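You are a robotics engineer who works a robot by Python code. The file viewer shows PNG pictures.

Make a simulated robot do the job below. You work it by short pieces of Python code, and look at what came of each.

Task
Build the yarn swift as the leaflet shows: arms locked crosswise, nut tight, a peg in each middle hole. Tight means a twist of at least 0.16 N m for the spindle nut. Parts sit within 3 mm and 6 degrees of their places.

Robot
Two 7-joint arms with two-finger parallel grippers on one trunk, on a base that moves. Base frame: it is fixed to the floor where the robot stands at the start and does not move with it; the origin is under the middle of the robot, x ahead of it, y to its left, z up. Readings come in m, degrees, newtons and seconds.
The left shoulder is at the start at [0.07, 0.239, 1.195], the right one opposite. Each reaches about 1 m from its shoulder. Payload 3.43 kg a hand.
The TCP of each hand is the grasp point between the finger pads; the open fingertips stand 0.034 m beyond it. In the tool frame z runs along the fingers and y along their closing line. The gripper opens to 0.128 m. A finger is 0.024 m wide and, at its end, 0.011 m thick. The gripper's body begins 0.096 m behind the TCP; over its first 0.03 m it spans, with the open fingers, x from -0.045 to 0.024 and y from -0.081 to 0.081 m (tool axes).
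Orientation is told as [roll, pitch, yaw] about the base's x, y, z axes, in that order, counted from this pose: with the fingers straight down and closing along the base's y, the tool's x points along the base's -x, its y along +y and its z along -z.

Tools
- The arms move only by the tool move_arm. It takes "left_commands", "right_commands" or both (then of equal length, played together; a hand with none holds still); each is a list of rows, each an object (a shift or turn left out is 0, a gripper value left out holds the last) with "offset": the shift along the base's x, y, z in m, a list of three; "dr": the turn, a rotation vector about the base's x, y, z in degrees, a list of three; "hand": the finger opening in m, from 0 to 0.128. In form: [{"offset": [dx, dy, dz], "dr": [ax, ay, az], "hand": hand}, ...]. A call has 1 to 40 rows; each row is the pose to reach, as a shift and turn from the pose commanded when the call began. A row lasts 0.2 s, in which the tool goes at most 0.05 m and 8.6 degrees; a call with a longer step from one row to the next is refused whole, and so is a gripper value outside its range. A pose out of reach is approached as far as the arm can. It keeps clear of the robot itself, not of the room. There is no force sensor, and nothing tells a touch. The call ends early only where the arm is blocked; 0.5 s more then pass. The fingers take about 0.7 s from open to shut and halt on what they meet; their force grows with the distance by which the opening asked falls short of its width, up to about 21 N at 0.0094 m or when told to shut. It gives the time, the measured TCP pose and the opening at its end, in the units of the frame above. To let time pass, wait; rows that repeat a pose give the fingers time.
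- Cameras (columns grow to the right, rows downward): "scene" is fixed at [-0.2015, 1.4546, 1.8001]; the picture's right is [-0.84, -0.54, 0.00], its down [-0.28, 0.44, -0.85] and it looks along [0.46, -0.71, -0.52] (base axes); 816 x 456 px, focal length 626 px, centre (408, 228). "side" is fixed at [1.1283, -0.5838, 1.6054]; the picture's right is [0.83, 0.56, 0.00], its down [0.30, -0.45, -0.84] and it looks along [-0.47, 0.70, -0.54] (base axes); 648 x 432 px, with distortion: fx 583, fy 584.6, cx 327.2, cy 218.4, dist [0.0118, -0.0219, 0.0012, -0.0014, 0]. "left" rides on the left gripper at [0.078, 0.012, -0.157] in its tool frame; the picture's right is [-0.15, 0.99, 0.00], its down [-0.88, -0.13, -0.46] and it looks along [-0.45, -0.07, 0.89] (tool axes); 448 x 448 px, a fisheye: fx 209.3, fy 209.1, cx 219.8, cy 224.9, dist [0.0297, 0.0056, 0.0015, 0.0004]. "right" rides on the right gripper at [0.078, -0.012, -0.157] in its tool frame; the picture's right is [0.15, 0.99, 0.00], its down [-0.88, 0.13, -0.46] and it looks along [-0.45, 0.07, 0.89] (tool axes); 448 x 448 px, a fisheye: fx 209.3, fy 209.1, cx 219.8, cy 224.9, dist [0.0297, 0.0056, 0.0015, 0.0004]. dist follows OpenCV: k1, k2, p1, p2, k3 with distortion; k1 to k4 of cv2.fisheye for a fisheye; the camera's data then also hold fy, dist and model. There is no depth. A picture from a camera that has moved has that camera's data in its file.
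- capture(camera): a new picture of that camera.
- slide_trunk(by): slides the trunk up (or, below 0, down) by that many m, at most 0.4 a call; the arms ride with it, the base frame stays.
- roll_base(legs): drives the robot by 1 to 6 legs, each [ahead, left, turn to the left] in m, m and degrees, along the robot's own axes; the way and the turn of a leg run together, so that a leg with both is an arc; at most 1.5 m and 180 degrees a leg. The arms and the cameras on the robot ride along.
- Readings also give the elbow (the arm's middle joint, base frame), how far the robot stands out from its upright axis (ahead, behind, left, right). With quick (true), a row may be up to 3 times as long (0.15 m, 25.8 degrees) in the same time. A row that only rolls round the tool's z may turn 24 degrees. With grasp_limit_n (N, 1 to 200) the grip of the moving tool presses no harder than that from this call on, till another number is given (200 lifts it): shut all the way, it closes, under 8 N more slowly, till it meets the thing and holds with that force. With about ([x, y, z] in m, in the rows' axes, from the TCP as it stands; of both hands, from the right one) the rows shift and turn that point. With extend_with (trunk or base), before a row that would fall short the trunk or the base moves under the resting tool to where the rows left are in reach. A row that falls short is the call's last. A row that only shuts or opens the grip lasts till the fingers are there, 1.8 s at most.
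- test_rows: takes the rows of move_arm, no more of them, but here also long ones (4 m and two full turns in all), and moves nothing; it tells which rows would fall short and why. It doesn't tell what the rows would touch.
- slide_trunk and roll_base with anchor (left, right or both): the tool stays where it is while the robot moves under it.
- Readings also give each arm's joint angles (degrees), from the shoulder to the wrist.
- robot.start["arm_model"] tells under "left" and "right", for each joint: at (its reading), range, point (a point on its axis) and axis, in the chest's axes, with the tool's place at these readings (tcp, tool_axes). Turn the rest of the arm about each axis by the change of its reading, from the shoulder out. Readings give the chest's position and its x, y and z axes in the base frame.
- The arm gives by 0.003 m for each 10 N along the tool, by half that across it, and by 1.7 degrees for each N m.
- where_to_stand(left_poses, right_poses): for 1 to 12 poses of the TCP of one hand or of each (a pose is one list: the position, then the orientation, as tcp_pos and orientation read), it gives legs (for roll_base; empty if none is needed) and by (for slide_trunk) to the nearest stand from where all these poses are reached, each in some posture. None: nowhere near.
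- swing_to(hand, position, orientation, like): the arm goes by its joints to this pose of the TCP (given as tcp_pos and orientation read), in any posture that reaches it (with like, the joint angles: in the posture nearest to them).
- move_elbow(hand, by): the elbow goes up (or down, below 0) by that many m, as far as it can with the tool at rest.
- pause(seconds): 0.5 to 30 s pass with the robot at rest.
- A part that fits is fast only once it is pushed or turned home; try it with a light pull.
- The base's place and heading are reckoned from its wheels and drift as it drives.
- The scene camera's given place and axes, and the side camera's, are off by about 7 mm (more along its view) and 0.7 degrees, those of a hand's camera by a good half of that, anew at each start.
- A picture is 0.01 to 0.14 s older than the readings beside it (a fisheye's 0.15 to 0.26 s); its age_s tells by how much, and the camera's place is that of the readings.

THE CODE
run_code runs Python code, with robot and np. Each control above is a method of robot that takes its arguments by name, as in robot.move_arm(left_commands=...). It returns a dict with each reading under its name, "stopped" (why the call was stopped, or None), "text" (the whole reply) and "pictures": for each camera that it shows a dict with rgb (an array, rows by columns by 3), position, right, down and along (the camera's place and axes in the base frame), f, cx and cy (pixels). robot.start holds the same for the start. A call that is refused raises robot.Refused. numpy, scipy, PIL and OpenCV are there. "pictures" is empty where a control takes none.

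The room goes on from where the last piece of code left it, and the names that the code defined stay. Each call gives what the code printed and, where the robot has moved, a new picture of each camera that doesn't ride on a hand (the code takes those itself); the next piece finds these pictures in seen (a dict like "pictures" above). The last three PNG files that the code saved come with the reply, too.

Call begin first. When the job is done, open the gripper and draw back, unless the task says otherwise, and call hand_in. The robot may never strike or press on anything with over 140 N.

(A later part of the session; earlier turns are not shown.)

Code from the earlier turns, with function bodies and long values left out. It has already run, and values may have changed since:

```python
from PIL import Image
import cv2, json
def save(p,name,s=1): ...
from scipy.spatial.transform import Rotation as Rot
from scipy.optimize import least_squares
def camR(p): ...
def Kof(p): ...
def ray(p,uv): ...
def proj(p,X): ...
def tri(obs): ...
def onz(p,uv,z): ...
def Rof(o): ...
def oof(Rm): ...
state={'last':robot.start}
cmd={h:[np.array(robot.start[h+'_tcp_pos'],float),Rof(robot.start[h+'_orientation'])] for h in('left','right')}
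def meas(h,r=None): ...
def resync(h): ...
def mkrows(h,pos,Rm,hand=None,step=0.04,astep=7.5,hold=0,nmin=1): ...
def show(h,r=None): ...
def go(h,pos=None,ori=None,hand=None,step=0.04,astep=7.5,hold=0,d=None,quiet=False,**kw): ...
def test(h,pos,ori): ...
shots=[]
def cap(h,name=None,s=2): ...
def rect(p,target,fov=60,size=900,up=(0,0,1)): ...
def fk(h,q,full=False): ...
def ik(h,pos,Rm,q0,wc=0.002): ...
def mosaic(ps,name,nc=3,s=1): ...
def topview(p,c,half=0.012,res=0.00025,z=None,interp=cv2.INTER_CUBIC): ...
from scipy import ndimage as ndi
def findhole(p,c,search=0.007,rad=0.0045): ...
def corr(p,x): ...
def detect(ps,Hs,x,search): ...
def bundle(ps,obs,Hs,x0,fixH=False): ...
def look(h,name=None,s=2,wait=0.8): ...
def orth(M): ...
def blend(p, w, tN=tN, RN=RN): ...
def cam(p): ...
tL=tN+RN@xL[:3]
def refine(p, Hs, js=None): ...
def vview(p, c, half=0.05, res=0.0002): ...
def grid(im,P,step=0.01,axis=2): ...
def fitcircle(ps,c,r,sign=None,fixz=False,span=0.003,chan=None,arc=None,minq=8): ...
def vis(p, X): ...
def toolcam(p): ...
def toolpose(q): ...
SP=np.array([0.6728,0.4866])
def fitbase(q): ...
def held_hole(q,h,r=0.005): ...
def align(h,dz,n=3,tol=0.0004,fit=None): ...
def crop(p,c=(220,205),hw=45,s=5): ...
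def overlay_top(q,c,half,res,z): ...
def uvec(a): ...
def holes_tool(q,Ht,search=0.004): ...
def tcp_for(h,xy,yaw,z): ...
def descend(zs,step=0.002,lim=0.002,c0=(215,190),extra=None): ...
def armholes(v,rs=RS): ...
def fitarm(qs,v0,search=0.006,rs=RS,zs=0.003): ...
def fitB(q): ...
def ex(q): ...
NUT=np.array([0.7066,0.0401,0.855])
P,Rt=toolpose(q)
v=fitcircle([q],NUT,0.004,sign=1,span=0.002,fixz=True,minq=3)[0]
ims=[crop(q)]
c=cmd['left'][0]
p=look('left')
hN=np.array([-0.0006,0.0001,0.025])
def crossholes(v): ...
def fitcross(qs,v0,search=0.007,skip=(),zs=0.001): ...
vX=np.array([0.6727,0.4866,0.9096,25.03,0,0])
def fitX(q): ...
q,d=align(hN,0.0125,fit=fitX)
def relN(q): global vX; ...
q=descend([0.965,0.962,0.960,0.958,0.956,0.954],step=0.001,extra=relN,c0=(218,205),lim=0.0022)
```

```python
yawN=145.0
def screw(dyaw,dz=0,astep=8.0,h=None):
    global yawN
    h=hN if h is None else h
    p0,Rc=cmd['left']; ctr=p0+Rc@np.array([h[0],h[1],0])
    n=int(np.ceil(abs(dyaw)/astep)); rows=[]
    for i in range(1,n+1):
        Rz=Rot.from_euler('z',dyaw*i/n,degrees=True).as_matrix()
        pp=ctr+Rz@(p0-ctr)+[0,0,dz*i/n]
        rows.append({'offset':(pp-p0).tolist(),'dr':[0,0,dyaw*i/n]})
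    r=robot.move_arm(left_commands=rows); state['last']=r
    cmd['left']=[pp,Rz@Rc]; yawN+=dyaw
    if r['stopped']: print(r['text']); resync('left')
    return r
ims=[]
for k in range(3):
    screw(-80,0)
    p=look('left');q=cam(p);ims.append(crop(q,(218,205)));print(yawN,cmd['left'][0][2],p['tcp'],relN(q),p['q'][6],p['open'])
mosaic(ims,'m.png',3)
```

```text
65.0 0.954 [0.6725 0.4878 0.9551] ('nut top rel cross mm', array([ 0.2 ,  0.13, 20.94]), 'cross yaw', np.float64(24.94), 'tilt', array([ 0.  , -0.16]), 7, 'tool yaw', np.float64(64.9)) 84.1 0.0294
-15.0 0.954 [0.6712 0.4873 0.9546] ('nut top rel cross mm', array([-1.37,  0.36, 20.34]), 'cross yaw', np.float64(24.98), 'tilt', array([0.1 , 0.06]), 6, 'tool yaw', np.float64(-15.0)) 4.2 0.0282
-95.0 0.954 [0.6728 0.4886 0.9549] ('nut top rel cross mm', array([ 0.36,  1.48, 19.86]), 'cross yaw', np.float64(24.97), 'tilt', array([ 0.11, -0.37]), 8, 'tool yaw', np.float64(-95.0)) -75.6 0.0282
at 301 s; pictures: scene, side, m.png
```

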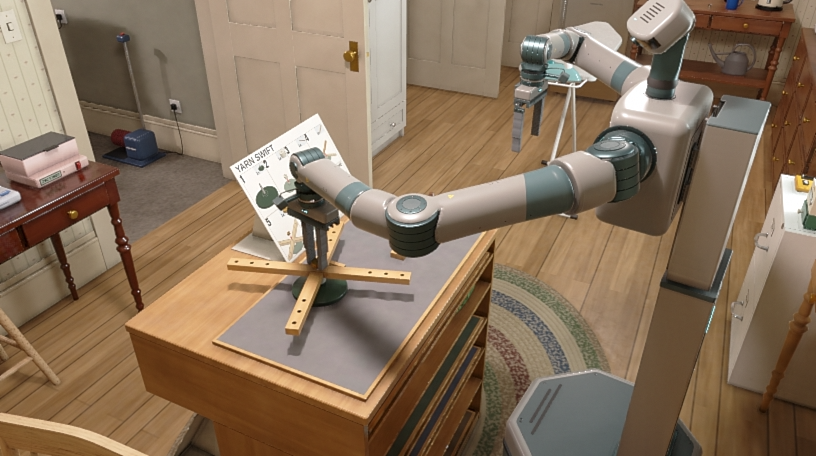

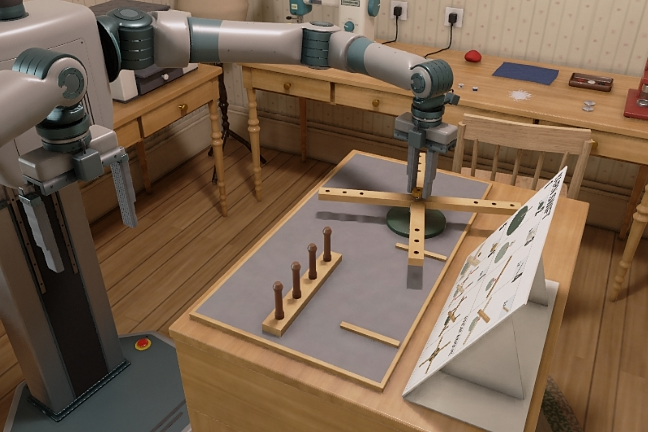

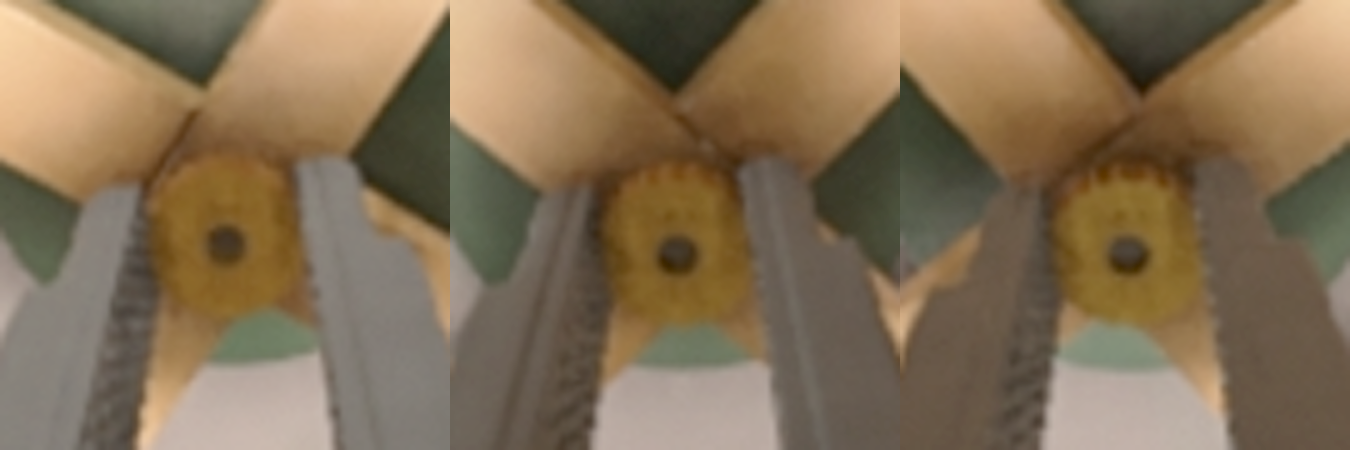

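```python
print(cmd['left'][0],held_hole(q,hN+[-0.0015,0,0],0.004))
hN=np.array([-0.002,0.0001,0.025])
c=cmd['left'][0]; print('centre cmd',c+cmd['left'][1]@hN)
screw(-80,-0.0003)
p=look('left');q=cam(p);ims=[crop(q,(218,205))];print(yawN,cmd['left'][0][2],p['tcp'],relN(q),p['q'][6],p['open'],held_hole(q,hN,0.004))
go('left',hand=0.05)
p=look('left');q=cam(p);ims.append(crop(q,(218,205)));print(relN(q),held_hole(q,hN,0.004))
NV=[q]
for k in range(3):
    screw(320/3,0,h=np.zeros(3))
    p=look('left');q=cam(p);ims.append(crop(q,(218,205)));NV.append(q)
print(yawN,p['q'])
def relcam(q):
    # shift the camera so that the cross fit lands on its nominal centre
    v,er,js=fitcross([q],vX,zs=0.005); q=dict(q); q['position']=q['position']+(vX[:3]-v[:3]); return q
NR=[relcam(x) for x in NV]
print(fitcircle(NR,[vX[0],vX[1],0.929],0.004,sign=1,span=0.002,minq=2))
mosaic(ims,'m.png',3)
```

```text
[0.6728 0.4886 0.954 ] (array([-0.0023,  0.0002,  0.025 ]), np.float64(0.004124997508288632), np.float64(0.12087274648112145), 48)
centre cmd [0.6727 0.4866 0.929 ]
-175.0 0.9537 [0.6746 0.4863 0.9541] ('nut top rel cross mm', array([-0.1 , -0.01, 19.58]), 'cross yaw', np.float64(24.99), 'tilt', array([-0.16, -0.08]), 9, 'tool yaw', np.float64(-175.1)) -155.2 0.0282 (array([-0.0024, -0.    ,  0.025 ]), np.float64(0.00410735625041338), np.float64(0.1800628236489619), 48)
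left t 304.4 pos [0.6745, 0.4873, 0.954] ori [-0.2, 0.0, -175.1] open 0.0505 err mm [-0.2  0.5  0.3] stopped None
('nut top rel cross mm', array([ 0.1 ,  0.3 , 19.12]), 'cross yaw', np.float64(24.98), 'tilt', array([-0.11, -0.13]), 9, 'tool yaw', np.float64(-175.1)) (array([-0.0028,  0.0002,  0.025 ]), np.float64(0.0040977874130747145), np.float64(0.18056355565237947), 48)
145.0 [74.0, 53.5, -68.3, 74.9, 78.6, -95.7, 164.0]
(array([0.6727, 0.4865, 0.9302, 0.0041]), np.float64(0.18262932396346904), 192)
at 317 s; pictures: scene, side, m.png
```

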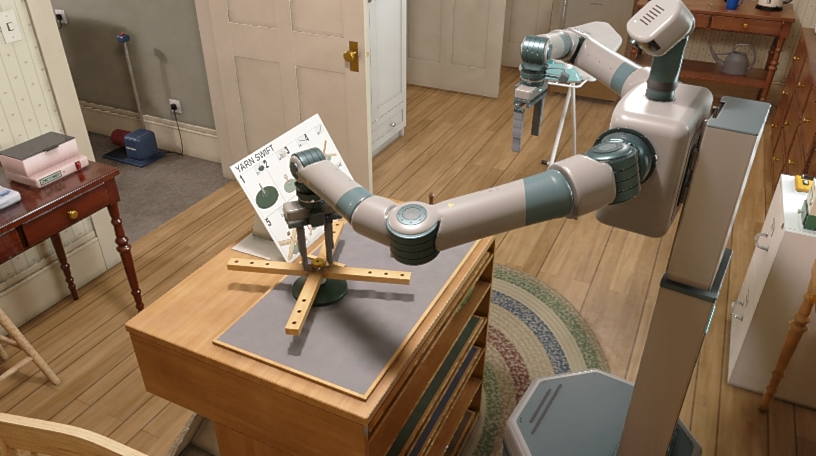

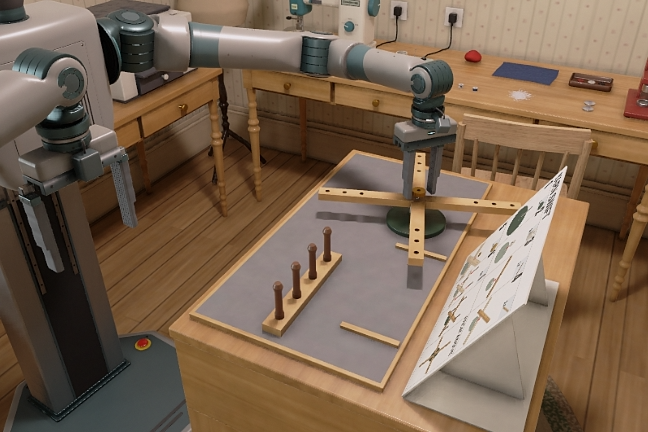

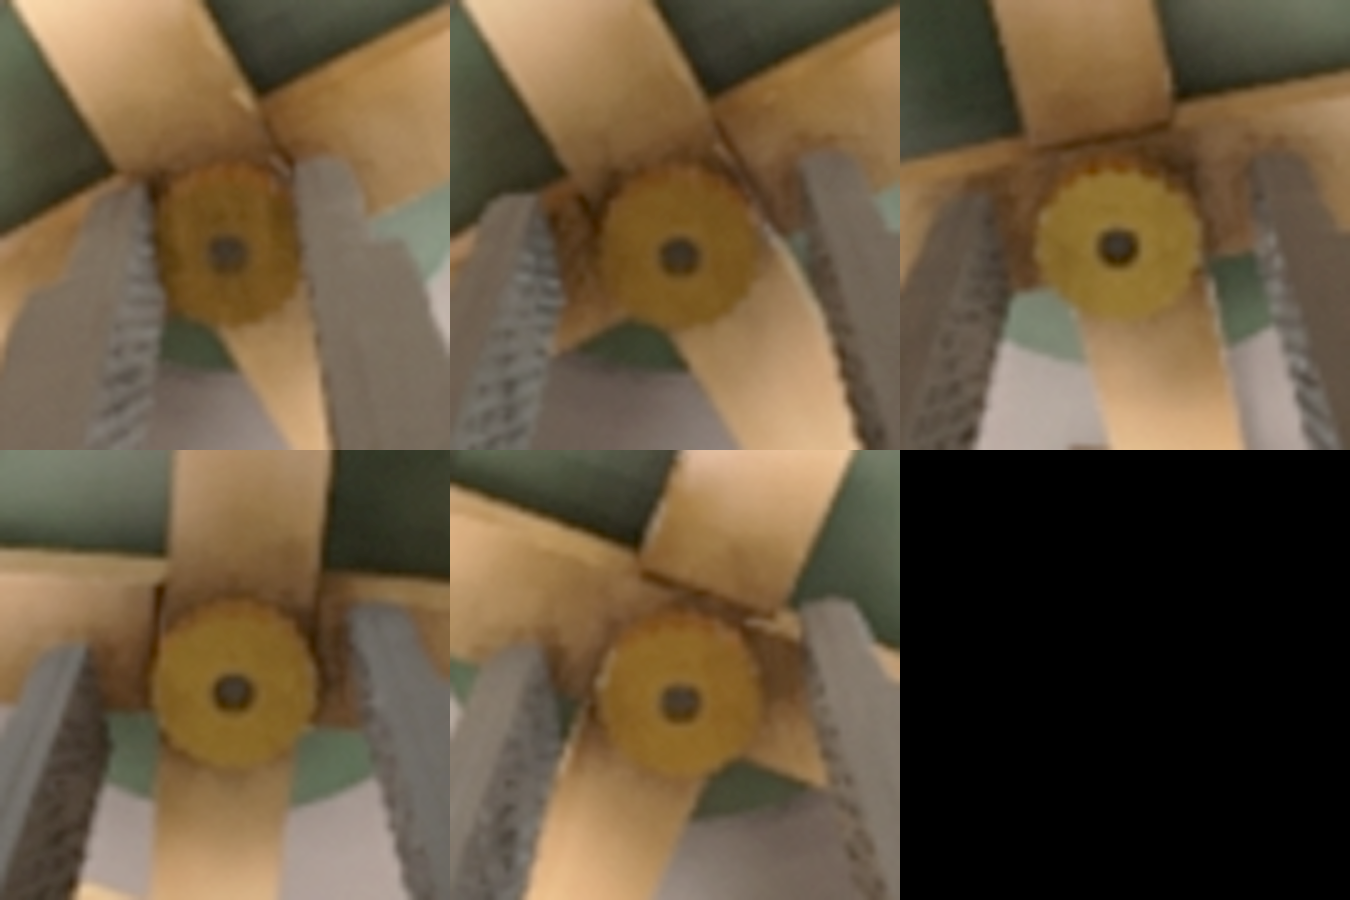

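```python
CEN=np.array([0.6727,0.4866]); ZN=0.9302
def roll(dyaw):
    global yawN
    n=int(np.ceil(abs(dyaw)/20)); 
    r=robot.move_arm(left_commands=[{'dr':[0,0,dyaw*i/n]} for i in range(1,n+1)]); state['last']=r
    cmd['left'][1]=Rot.from_euler('z',dyaw,degrees=True).as_matrix()@cmd['left'][1]; yawN+=dyaw
    if r['stopped']: print(r['text']); resync('left')
def rewind_measure():
    global ZN,vX
    NV=[cam(look('left'))]
    tot=145-yawN
    for k in range(3):
        roll(tot/3); NV.append(cam(look('left')))
    v=fitcross(NV,vX)[0]; vX[3]=v[3]
    f=fitcircle([relcam(x) for x in NV],[vX[0],vX[1],ZN-0.001],0.004,sign=1,span=0.002,minq=2)
    ZN=f[0][2]; print('nut',f[0],round(f[1],2),'above cross mm',round((ZN-vX[2])*1000,2),'cross',v)
    return NV
def stroke(ang=-320,pitch=0.00125):
    global hN
    go('left',[CEN[0],CEN[1],ZN+0.025],quiet=True)
    go('left',hand=0.0,quiet=True)
    go('left',d=[0,0,-0.0007],quiet=True)
    hN=np.array([0,0,0.025])
    screw(ang,pitch*ang/360)
    q=cam(look('left')); print('end',yawN,q['tcp'],relN(q),q['open'])
    go('left',hand=0.05,quiet=True)
    return q
ims=[]
for k in range(2):
    q=stroke(); NV=rewind_measure(); ims+=[crop(q,(218,205)),crop(NV[1],(218,205)),crop(NV[2],(218,205))]
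mosaic(ims,'m.png',3)
```

```text
end -175.0 [0.6723 0.4869 0.9544] ('nut top rel cross mm', array([-0.1 ,  0.04, 19.47]), 'cross yaw', np.float64(24.99), 'tilt', array([-0.1 ,  0.06]), 9, 'tool yaw', np.float64(-175.0)) 0.0281
nut [0.6727 0.4865 0.929  0.004 ] 0.12 above cross mm 19.36 cross [ 0.6728  0.4866  0.9094 24.9691  0.0426  0.0159]
end -175.0 [0.6724 0.4874 0.952 ] ('nut top rel cross mm', array([-0.69,  0.08, 17.67]), 'cross yaw', np.float64(24.92), 'tilt', array([-0.09, -0.11]), 9, 'tool yaw', np.float64(-174.9)) 0.0281
nut [0.6727 0.4865 0.9278 0.0042] 0.2 above cross mm 18.16 cross [ 0.6726  0.4864  0.9095 24.9457  0.0839 -0.023 ]
at 357 s; pictures: scene, side, m.png
```

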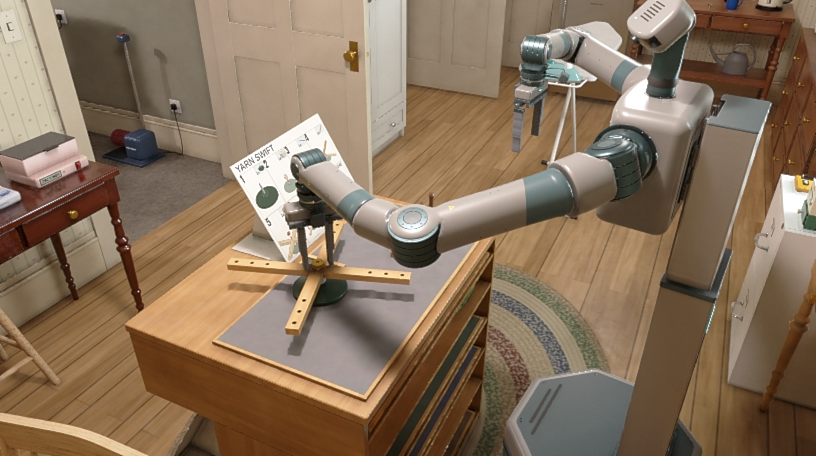

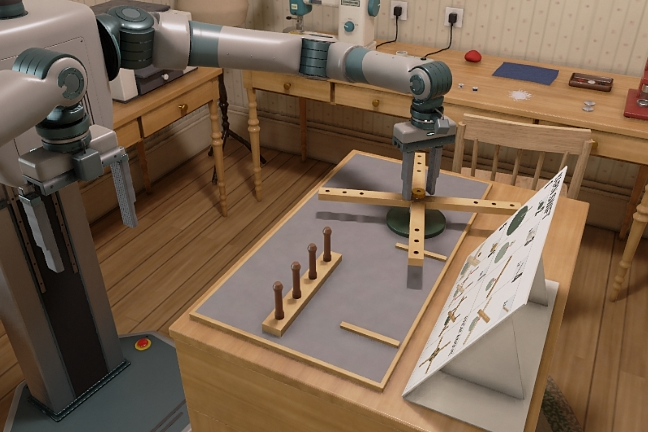

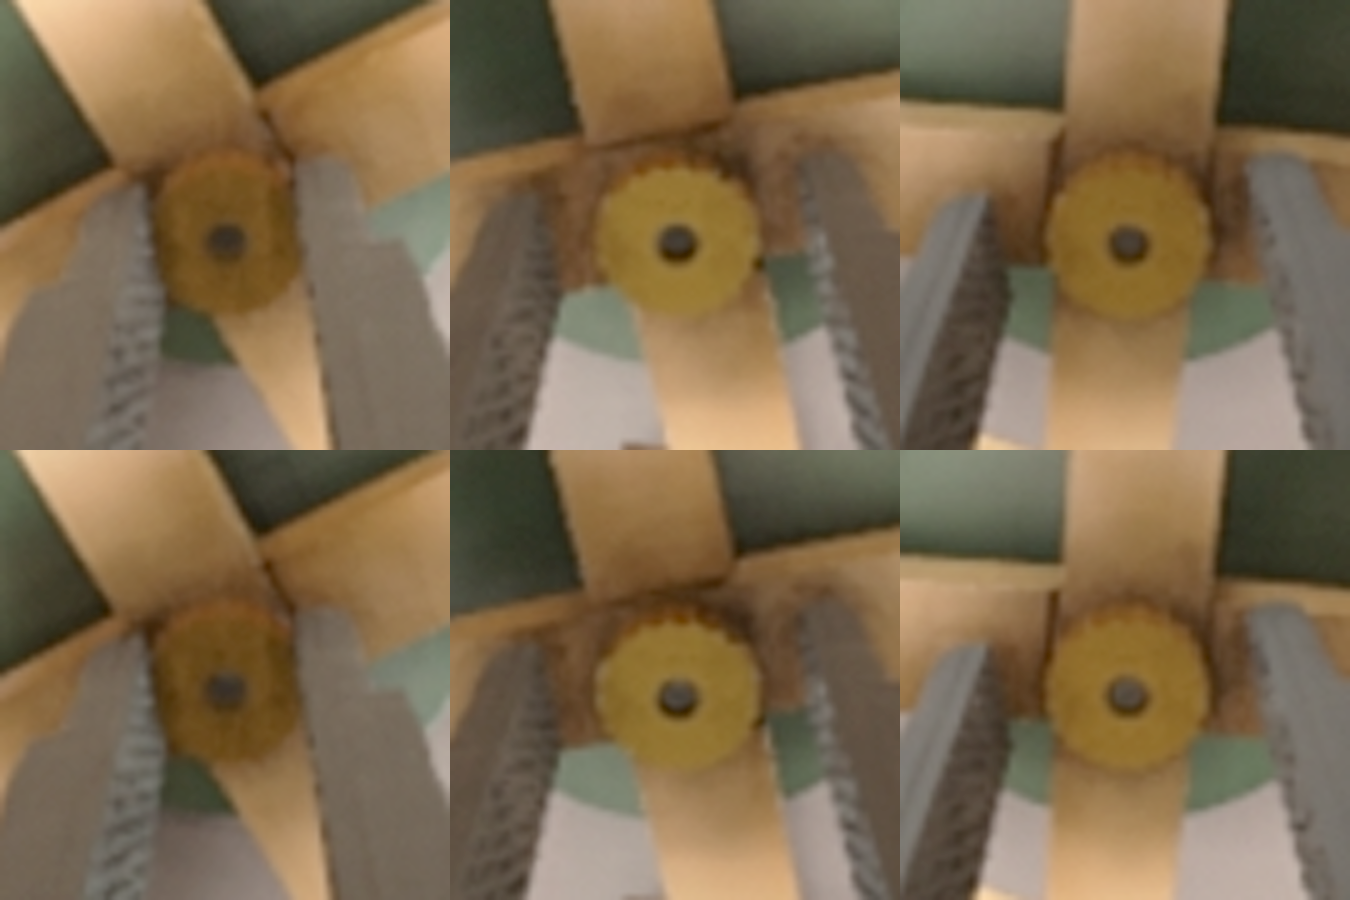

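```python
ims=[]
for k in range(2):
    q=stroke(); NV=rewind_measure(); ims+=[crop(q,(218,205)),crop(NV[1],(218,205)),crop(NV[2],(218,205))]
mosaic(ims,'m.png',3)
```

```text
end -175.0 [0.6723 0.4869 0.9507] ('nut top rel cross mm', array([ 0.17,  0.13, 16.52]), 'cross yaw', np.float64(24.95), 'tilt', array([-0.15,  0.07]), 9, 'tool yaw', np.float64(-174.9)) 0.0278
nut [0.6727 0.4865 0.9266 0.0045] 0.11 above cross mm 17.02 cross [ 0.6723  0.4866  0.9094 24.875   0.0186 -0.0123]
end -175.0 [0.672  0.4857 0.95  ] ('nut top rel cross mm', array([-0.44,  0.1 , 15.31]), 'cross yaw', np.float64(24.85), 'tilt', array([-0.12, -0.06]), 9, 'tool yaw', np.float64(-174.8)) 0.0301
nut [0.6728 0.4866 0.9261 0.0047] 0.11 above cross mm 16.53 cross [ 0.6725  0.4864  0.9093 24.8141  0.0331 -0.1309]
at 397 s; pictures: scene, side, m.png
```

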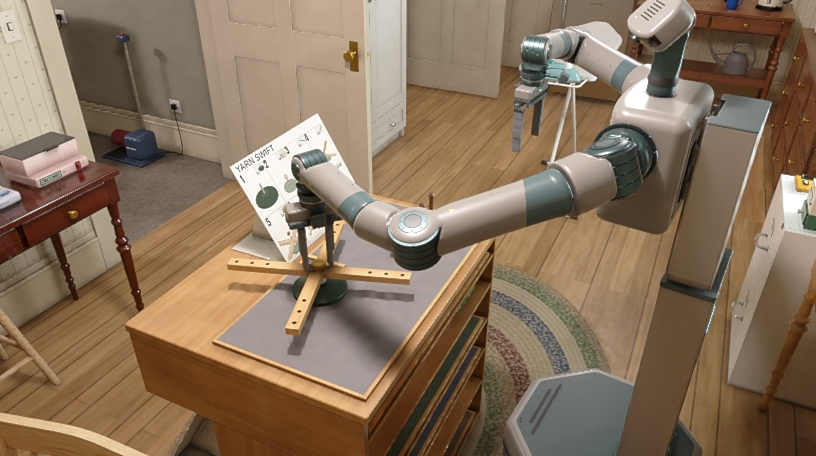

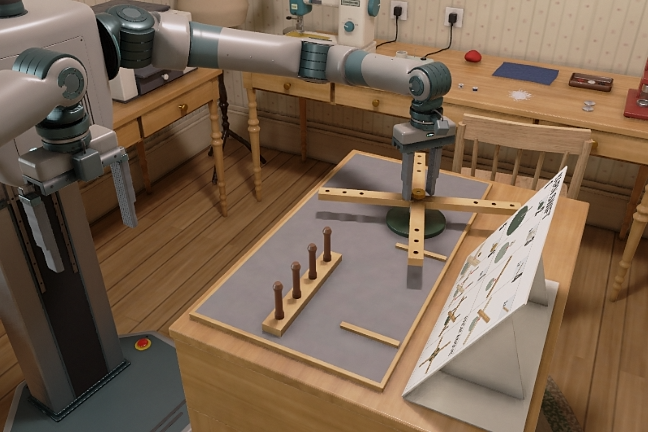

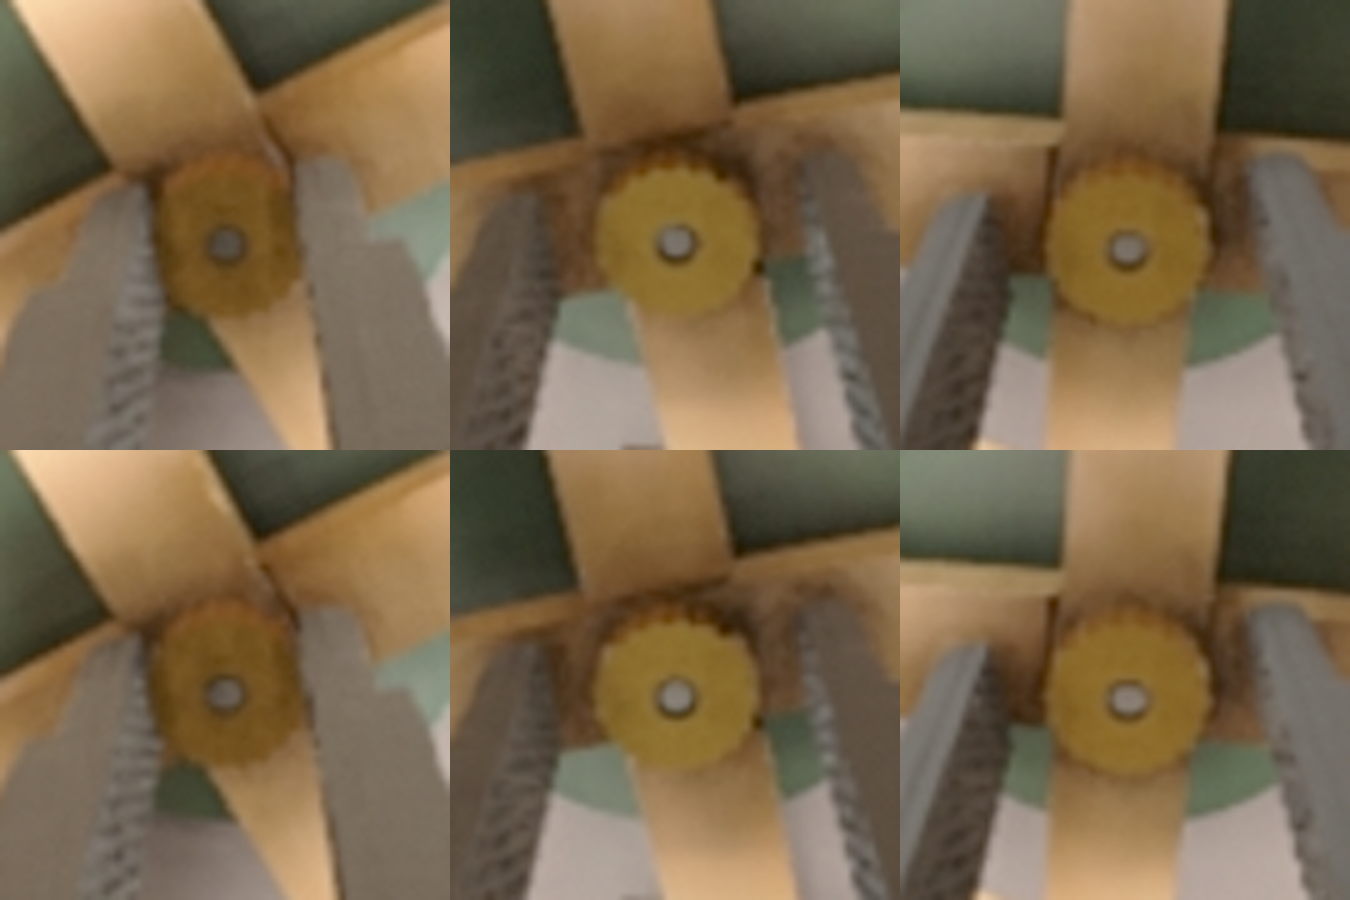

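```python
def relyaw(q):
    P,Rt=toolpose(q); v,er,js=fitcross([q],vX,zs=0.005)
    return ((oof(Rt)[2]-v[3])+180)%360-180, v[3], (P-v[:3])*1000
def rep(tag,ims=None):
    q=cam(look('left')); a,cy,d=relyaw(q)
    print(tag,'cmd yaw',round(yawN,2),'tool-cross',round(a,3),'lag',round(((a+vX[3]-yawN)+180)%360-180,3),'cross',round(cy,2),'d',np.round(d,2),'open',q['open'],'J7',q['q'][6],'ori',state['last']['left_orientation'])
    if ims is not None: ims.append(crop(q,(218,208),28,8))
    return q
ims=[]
go('left',[CEN[0],CEN[1],ZN+0.025],quiet=True)
screw(-70,0,h=np.zeros(3))
rep('open',ims)
go('left',hand=0.0,quiet=True)
rep('shut',ims)
for k in range(3):
    screw(-4,0,astep=2,h=np.zeros(3)); rep('twist',ims)
go('left',hand=0.05,quiet=True)
rep('open',ims)
mosaic(ims,'m.png',3)
```

```text
open cmd yaw 75.0 tool-cross 50.406 lag 0.22 cross 24.8 d [ 0.   -0.75 40.83] open 0.0502 J7 94.0 ori [0.1, 0.0, 75.3]
shut cmd yaw 75.0 tool-cross 50.36 lag 0.174 cross 24.77 d [-0.05 -1.03 40.9 ] open 0.0293 J7 93.8 ori [0.3, 0.2, 75.2]
twist cmd yaw 71.0 tool-cross 46.053 lag -0.133 cross 24.87 d [-0.03 -0.61 40.74] open 0.0285 J7 89.6 ori [0.3, -0.1, 70.9]
twist cmd yaw 67.0 tool-cross 42.62 lag 0.434 cross 24.67 d [-0.02 -0.49 40.73] open 0.028 J7 86.1 ori [0.4, -0.1, 67.4]
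twist cmd yaw 63.0 tool-cross 38.79 lag 0.604 cross 24.6 d [ 0.03 -0.69 41.51] open 0.0284 J7 82.6 ori [0.0, 0.1, 63.6]
open cmd yaw 63.0 tool-cross 38.271 lag 0.085 cross 24.86 d [ 0.4  -0.4  42.09] open 0.0502 J7 82.0 ori [0.1, 0.2, 63.2]
at 408 s; pictures: scene, side, m.png
```

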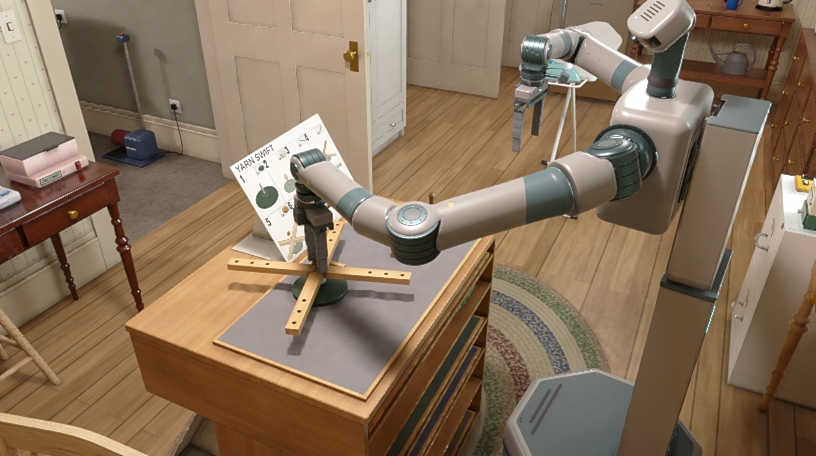

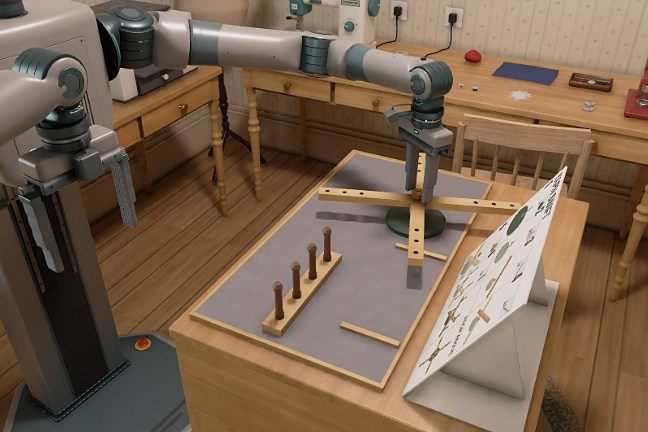

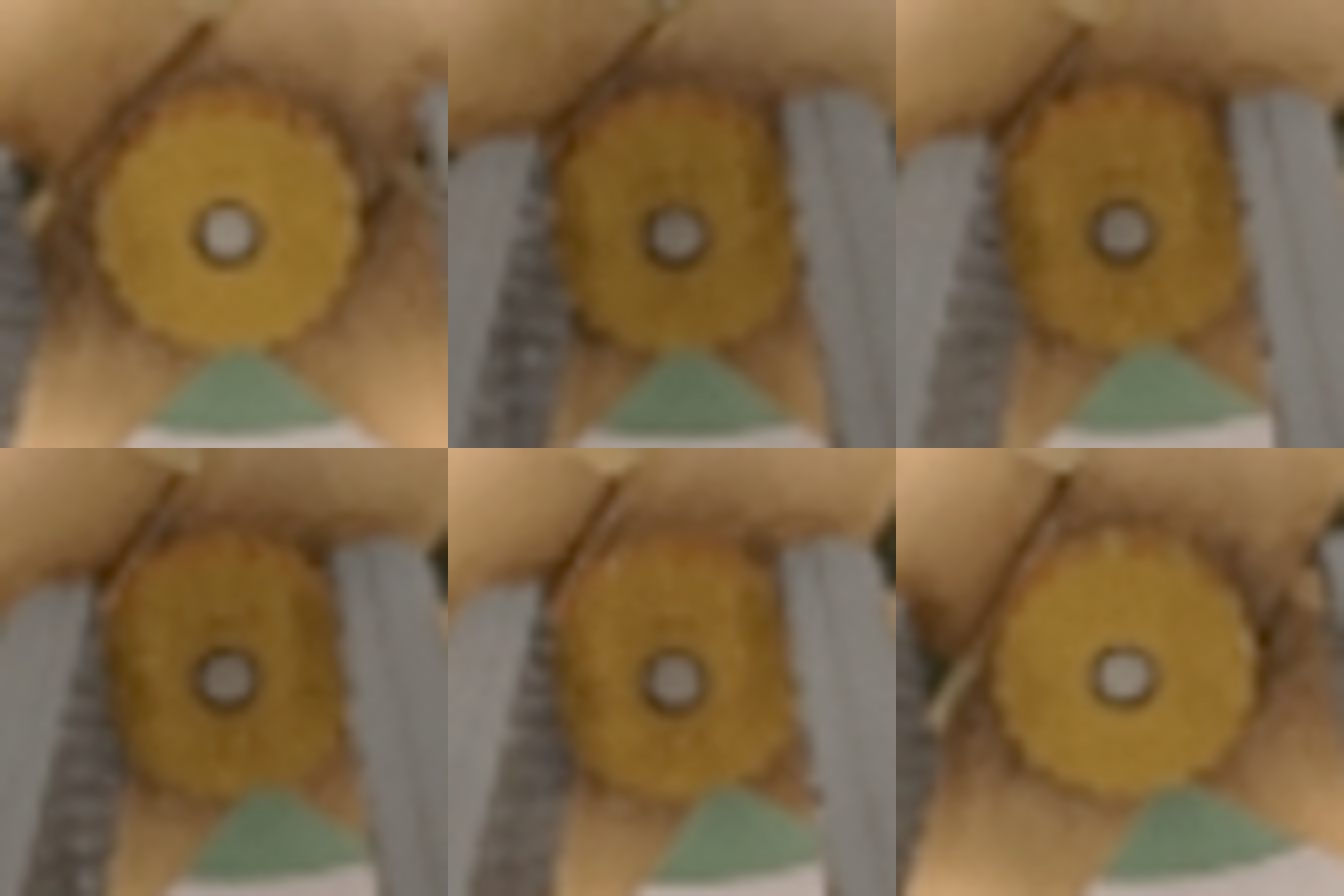

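```python
def knurl(q,z=None,plot=False):
    q=relcam(q); z=z or ZN
    c=fitcircle([q],[vX[0],vX[1],z],0.0047,sign=1,span=0.002,minq=2,fixz=True)[0]
    th=np.radians(np.arange(0,360,1.0)); rr=np.arange(0.011,0.020,0.0002)
    P=c[:3]+rr[:,None,None]*np.stack([np.cos(th),np.sin(th),0*th],-1)[None]
    m=proj(q,P.reshape(-1,3)).reshape(len(rr),len(th),2).astype(np.float32)
    im=cv2.remap(np.asarray(q['rgb']).astype(np.float32),m[...,0],m[...,1],cv2.INTER_CUBIC)
    return im,rr
k0=cam(shots[-6]);k1=cam(shots[-1])
ims=[]
for qq in [NV[0],NV[1],NV[2],NV[3],k0,k1]:
    im,rr=knurl(qq); g=im.mean(2)[(rr>0.0148)&(rr<0.0168)].mean(0); g=g-ndi.gaussian_filter1d(g,8,mode='wrap')
    f=np.fft.rfft(g); k=np.argsort(-np.abs(f[14:40]))[:3]+14; print(k,np.round(np.abs(f[k])),np.round(np.degrees(np.angle(f[k]))/k,1))
    hp=im-ndi.gaussian_filter1d(im,8,axis=1,mode='wrap')
    ims.append(cv2.resize(np.clip(im+3*hp,0,255).astype(np.uint8),None,fx=4,fy=3))
mosaic(ims,'m.png',1)
```

```text
[21 15 16] [194. 173. 140.] [ 7.9  1.  11. ]
[19 17 14] [448. 392. 362.] [-4.4  7.1 -5.1]
[20 17 14] [343. 323. 318.] [ 8.6  5.3 12.7]
[20 14 17] [285. 246. 214.] [-7.8  9.8  3.1]
[20 17 15] [381. 320. 296.] [ -7.7  -8.7 -10.4]
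[20 19 17] [410. 232. 183.] [-8.  -9.1  9.7]
at 408 s; pictures: m.png
```

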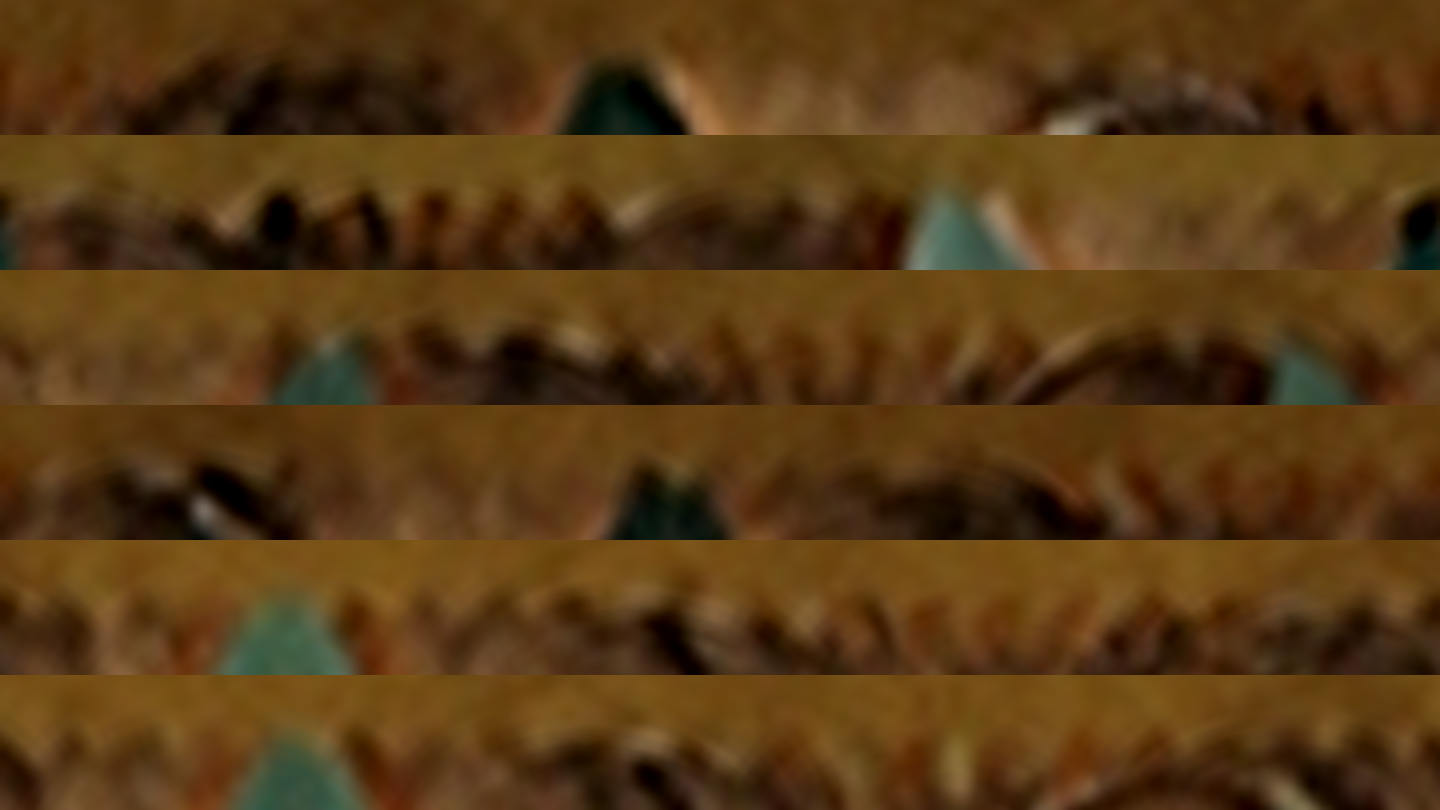

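```python
go('left',[CEN[0],CEN[1],1.04],step=0.02)
go('left',[0.66,0.49,1.05],[0,0,-20],hand=0.128)
o=[0,-75,-20]; camp=np.array([CEN[0],CEN[1],0.96])+0.125*uvec(160)
T=camp-Rof(o)@tL; print(T)
test('left',T+[0,0,0.05],o)
```

```text
left t 409.3 pos [0.672, 0.4871, 1.0403] ori [0.1, 0.2, 63.2] open 0.0502 err mm [-0.7  0.5  0.3] stopped None
left t 412.2 pos [0.66, 0.4912, 1.0509] ori [-0.3, 0.2, -20.1] open 0.1279 err mm [0.  1.2 0.9] stopped None
[0.7156 0.456  0.9921]
every row is in reach
at 412 s; pictures: scene, side
```

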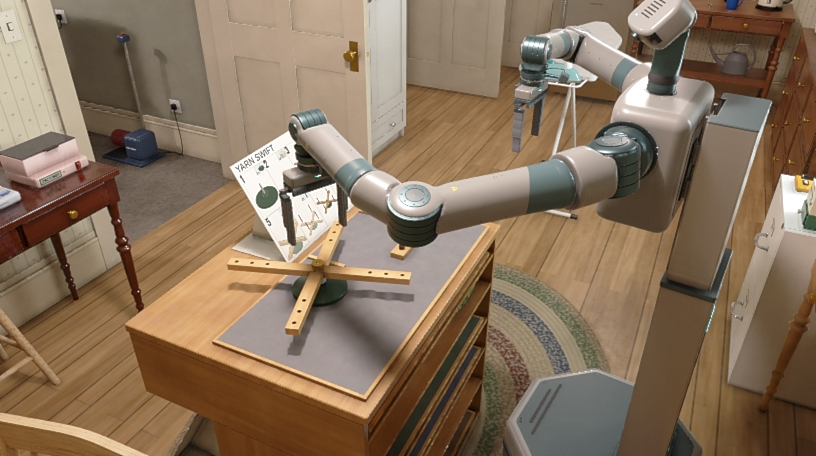

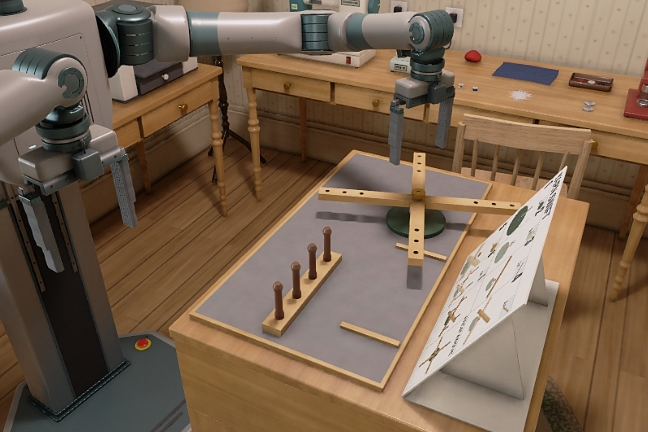

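```python
go('left',T+[0,0,0.06],o,astep=5)
p=look('left','l.png'); print(state['last']['left_elbow'],p['q'])
```

```text
left t 415.6 pos [0.7166, 0.456, 1.054] ori [-0.4, -74.8, -19.8] open 0.1279 err mm [ 1.  -0.   1.9] stopped None
[0.1793, 0.6425, 1.1495] [40.0, 73.6, -48.1, 102.5, 55.5, -11.8, 21.5]
at 416 s; pictures: scene, side, l.png
```

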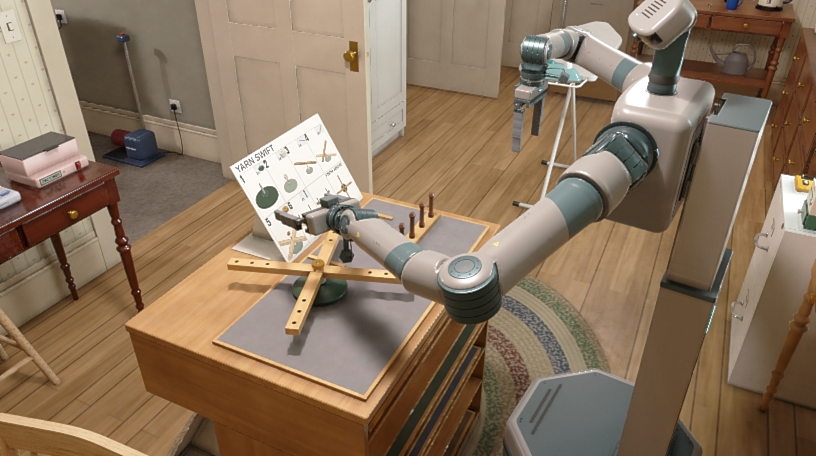

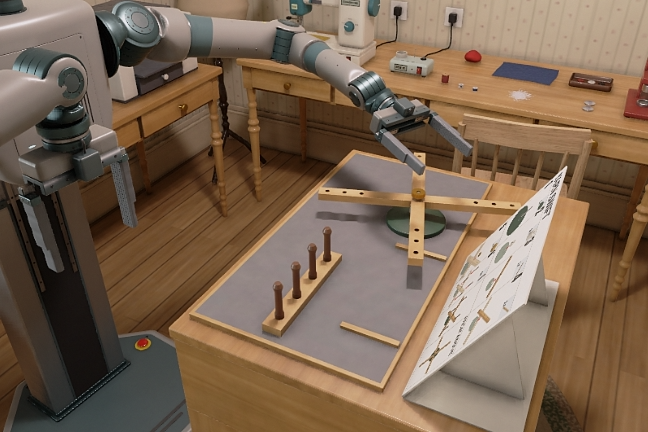

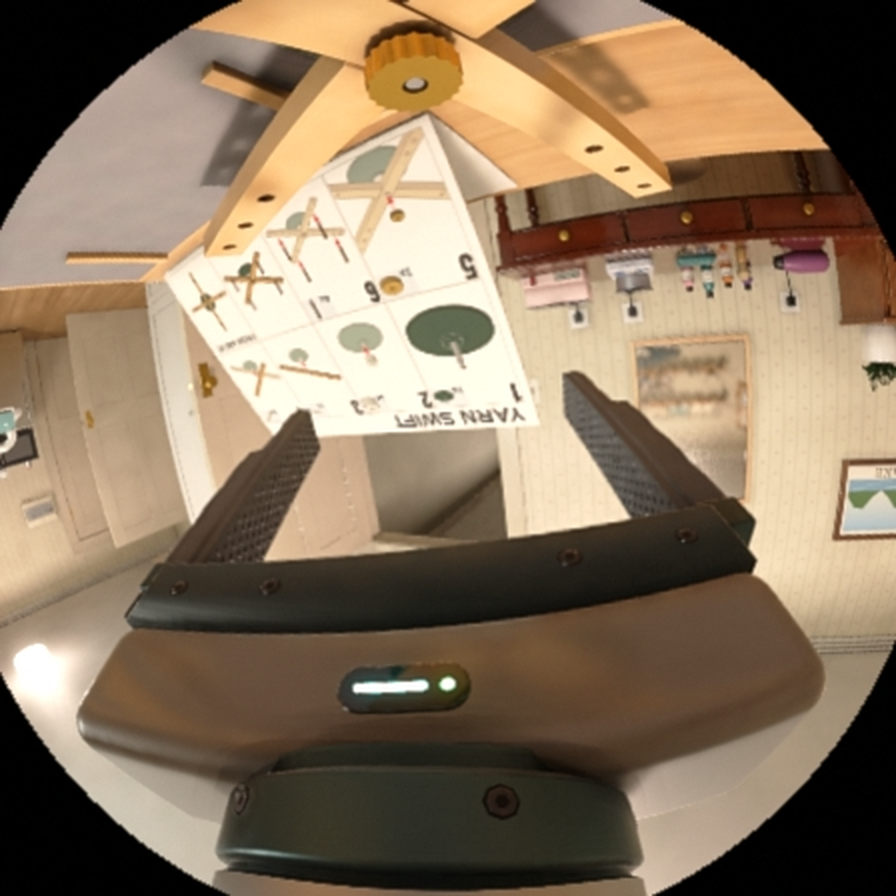

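```python
go('left',T+[0,0,-0.015],o,step=0.012)
p=look('left','l.png'); q=cam(p); print(q['position'],state['last']['left_elbow'])
im,P=vview(q,[CEN[0],CEN[1],0.905],0.045,0.00008)
Image.fromarray(grid(im,P,0.005)).save('m.png')
```

```text
left t 418.2 pos [0.7166, 0.457, 0.9764] ori [-0.5, -74.9, -19.7] open 0.1279 err mm [ 1.   1.  -0.7] stopped None
[0.5559 0.5301 0.9452] [0.1837, 0.6317, 1.105]
at 419 s; pictures: scene, side, l.png, m.png
```

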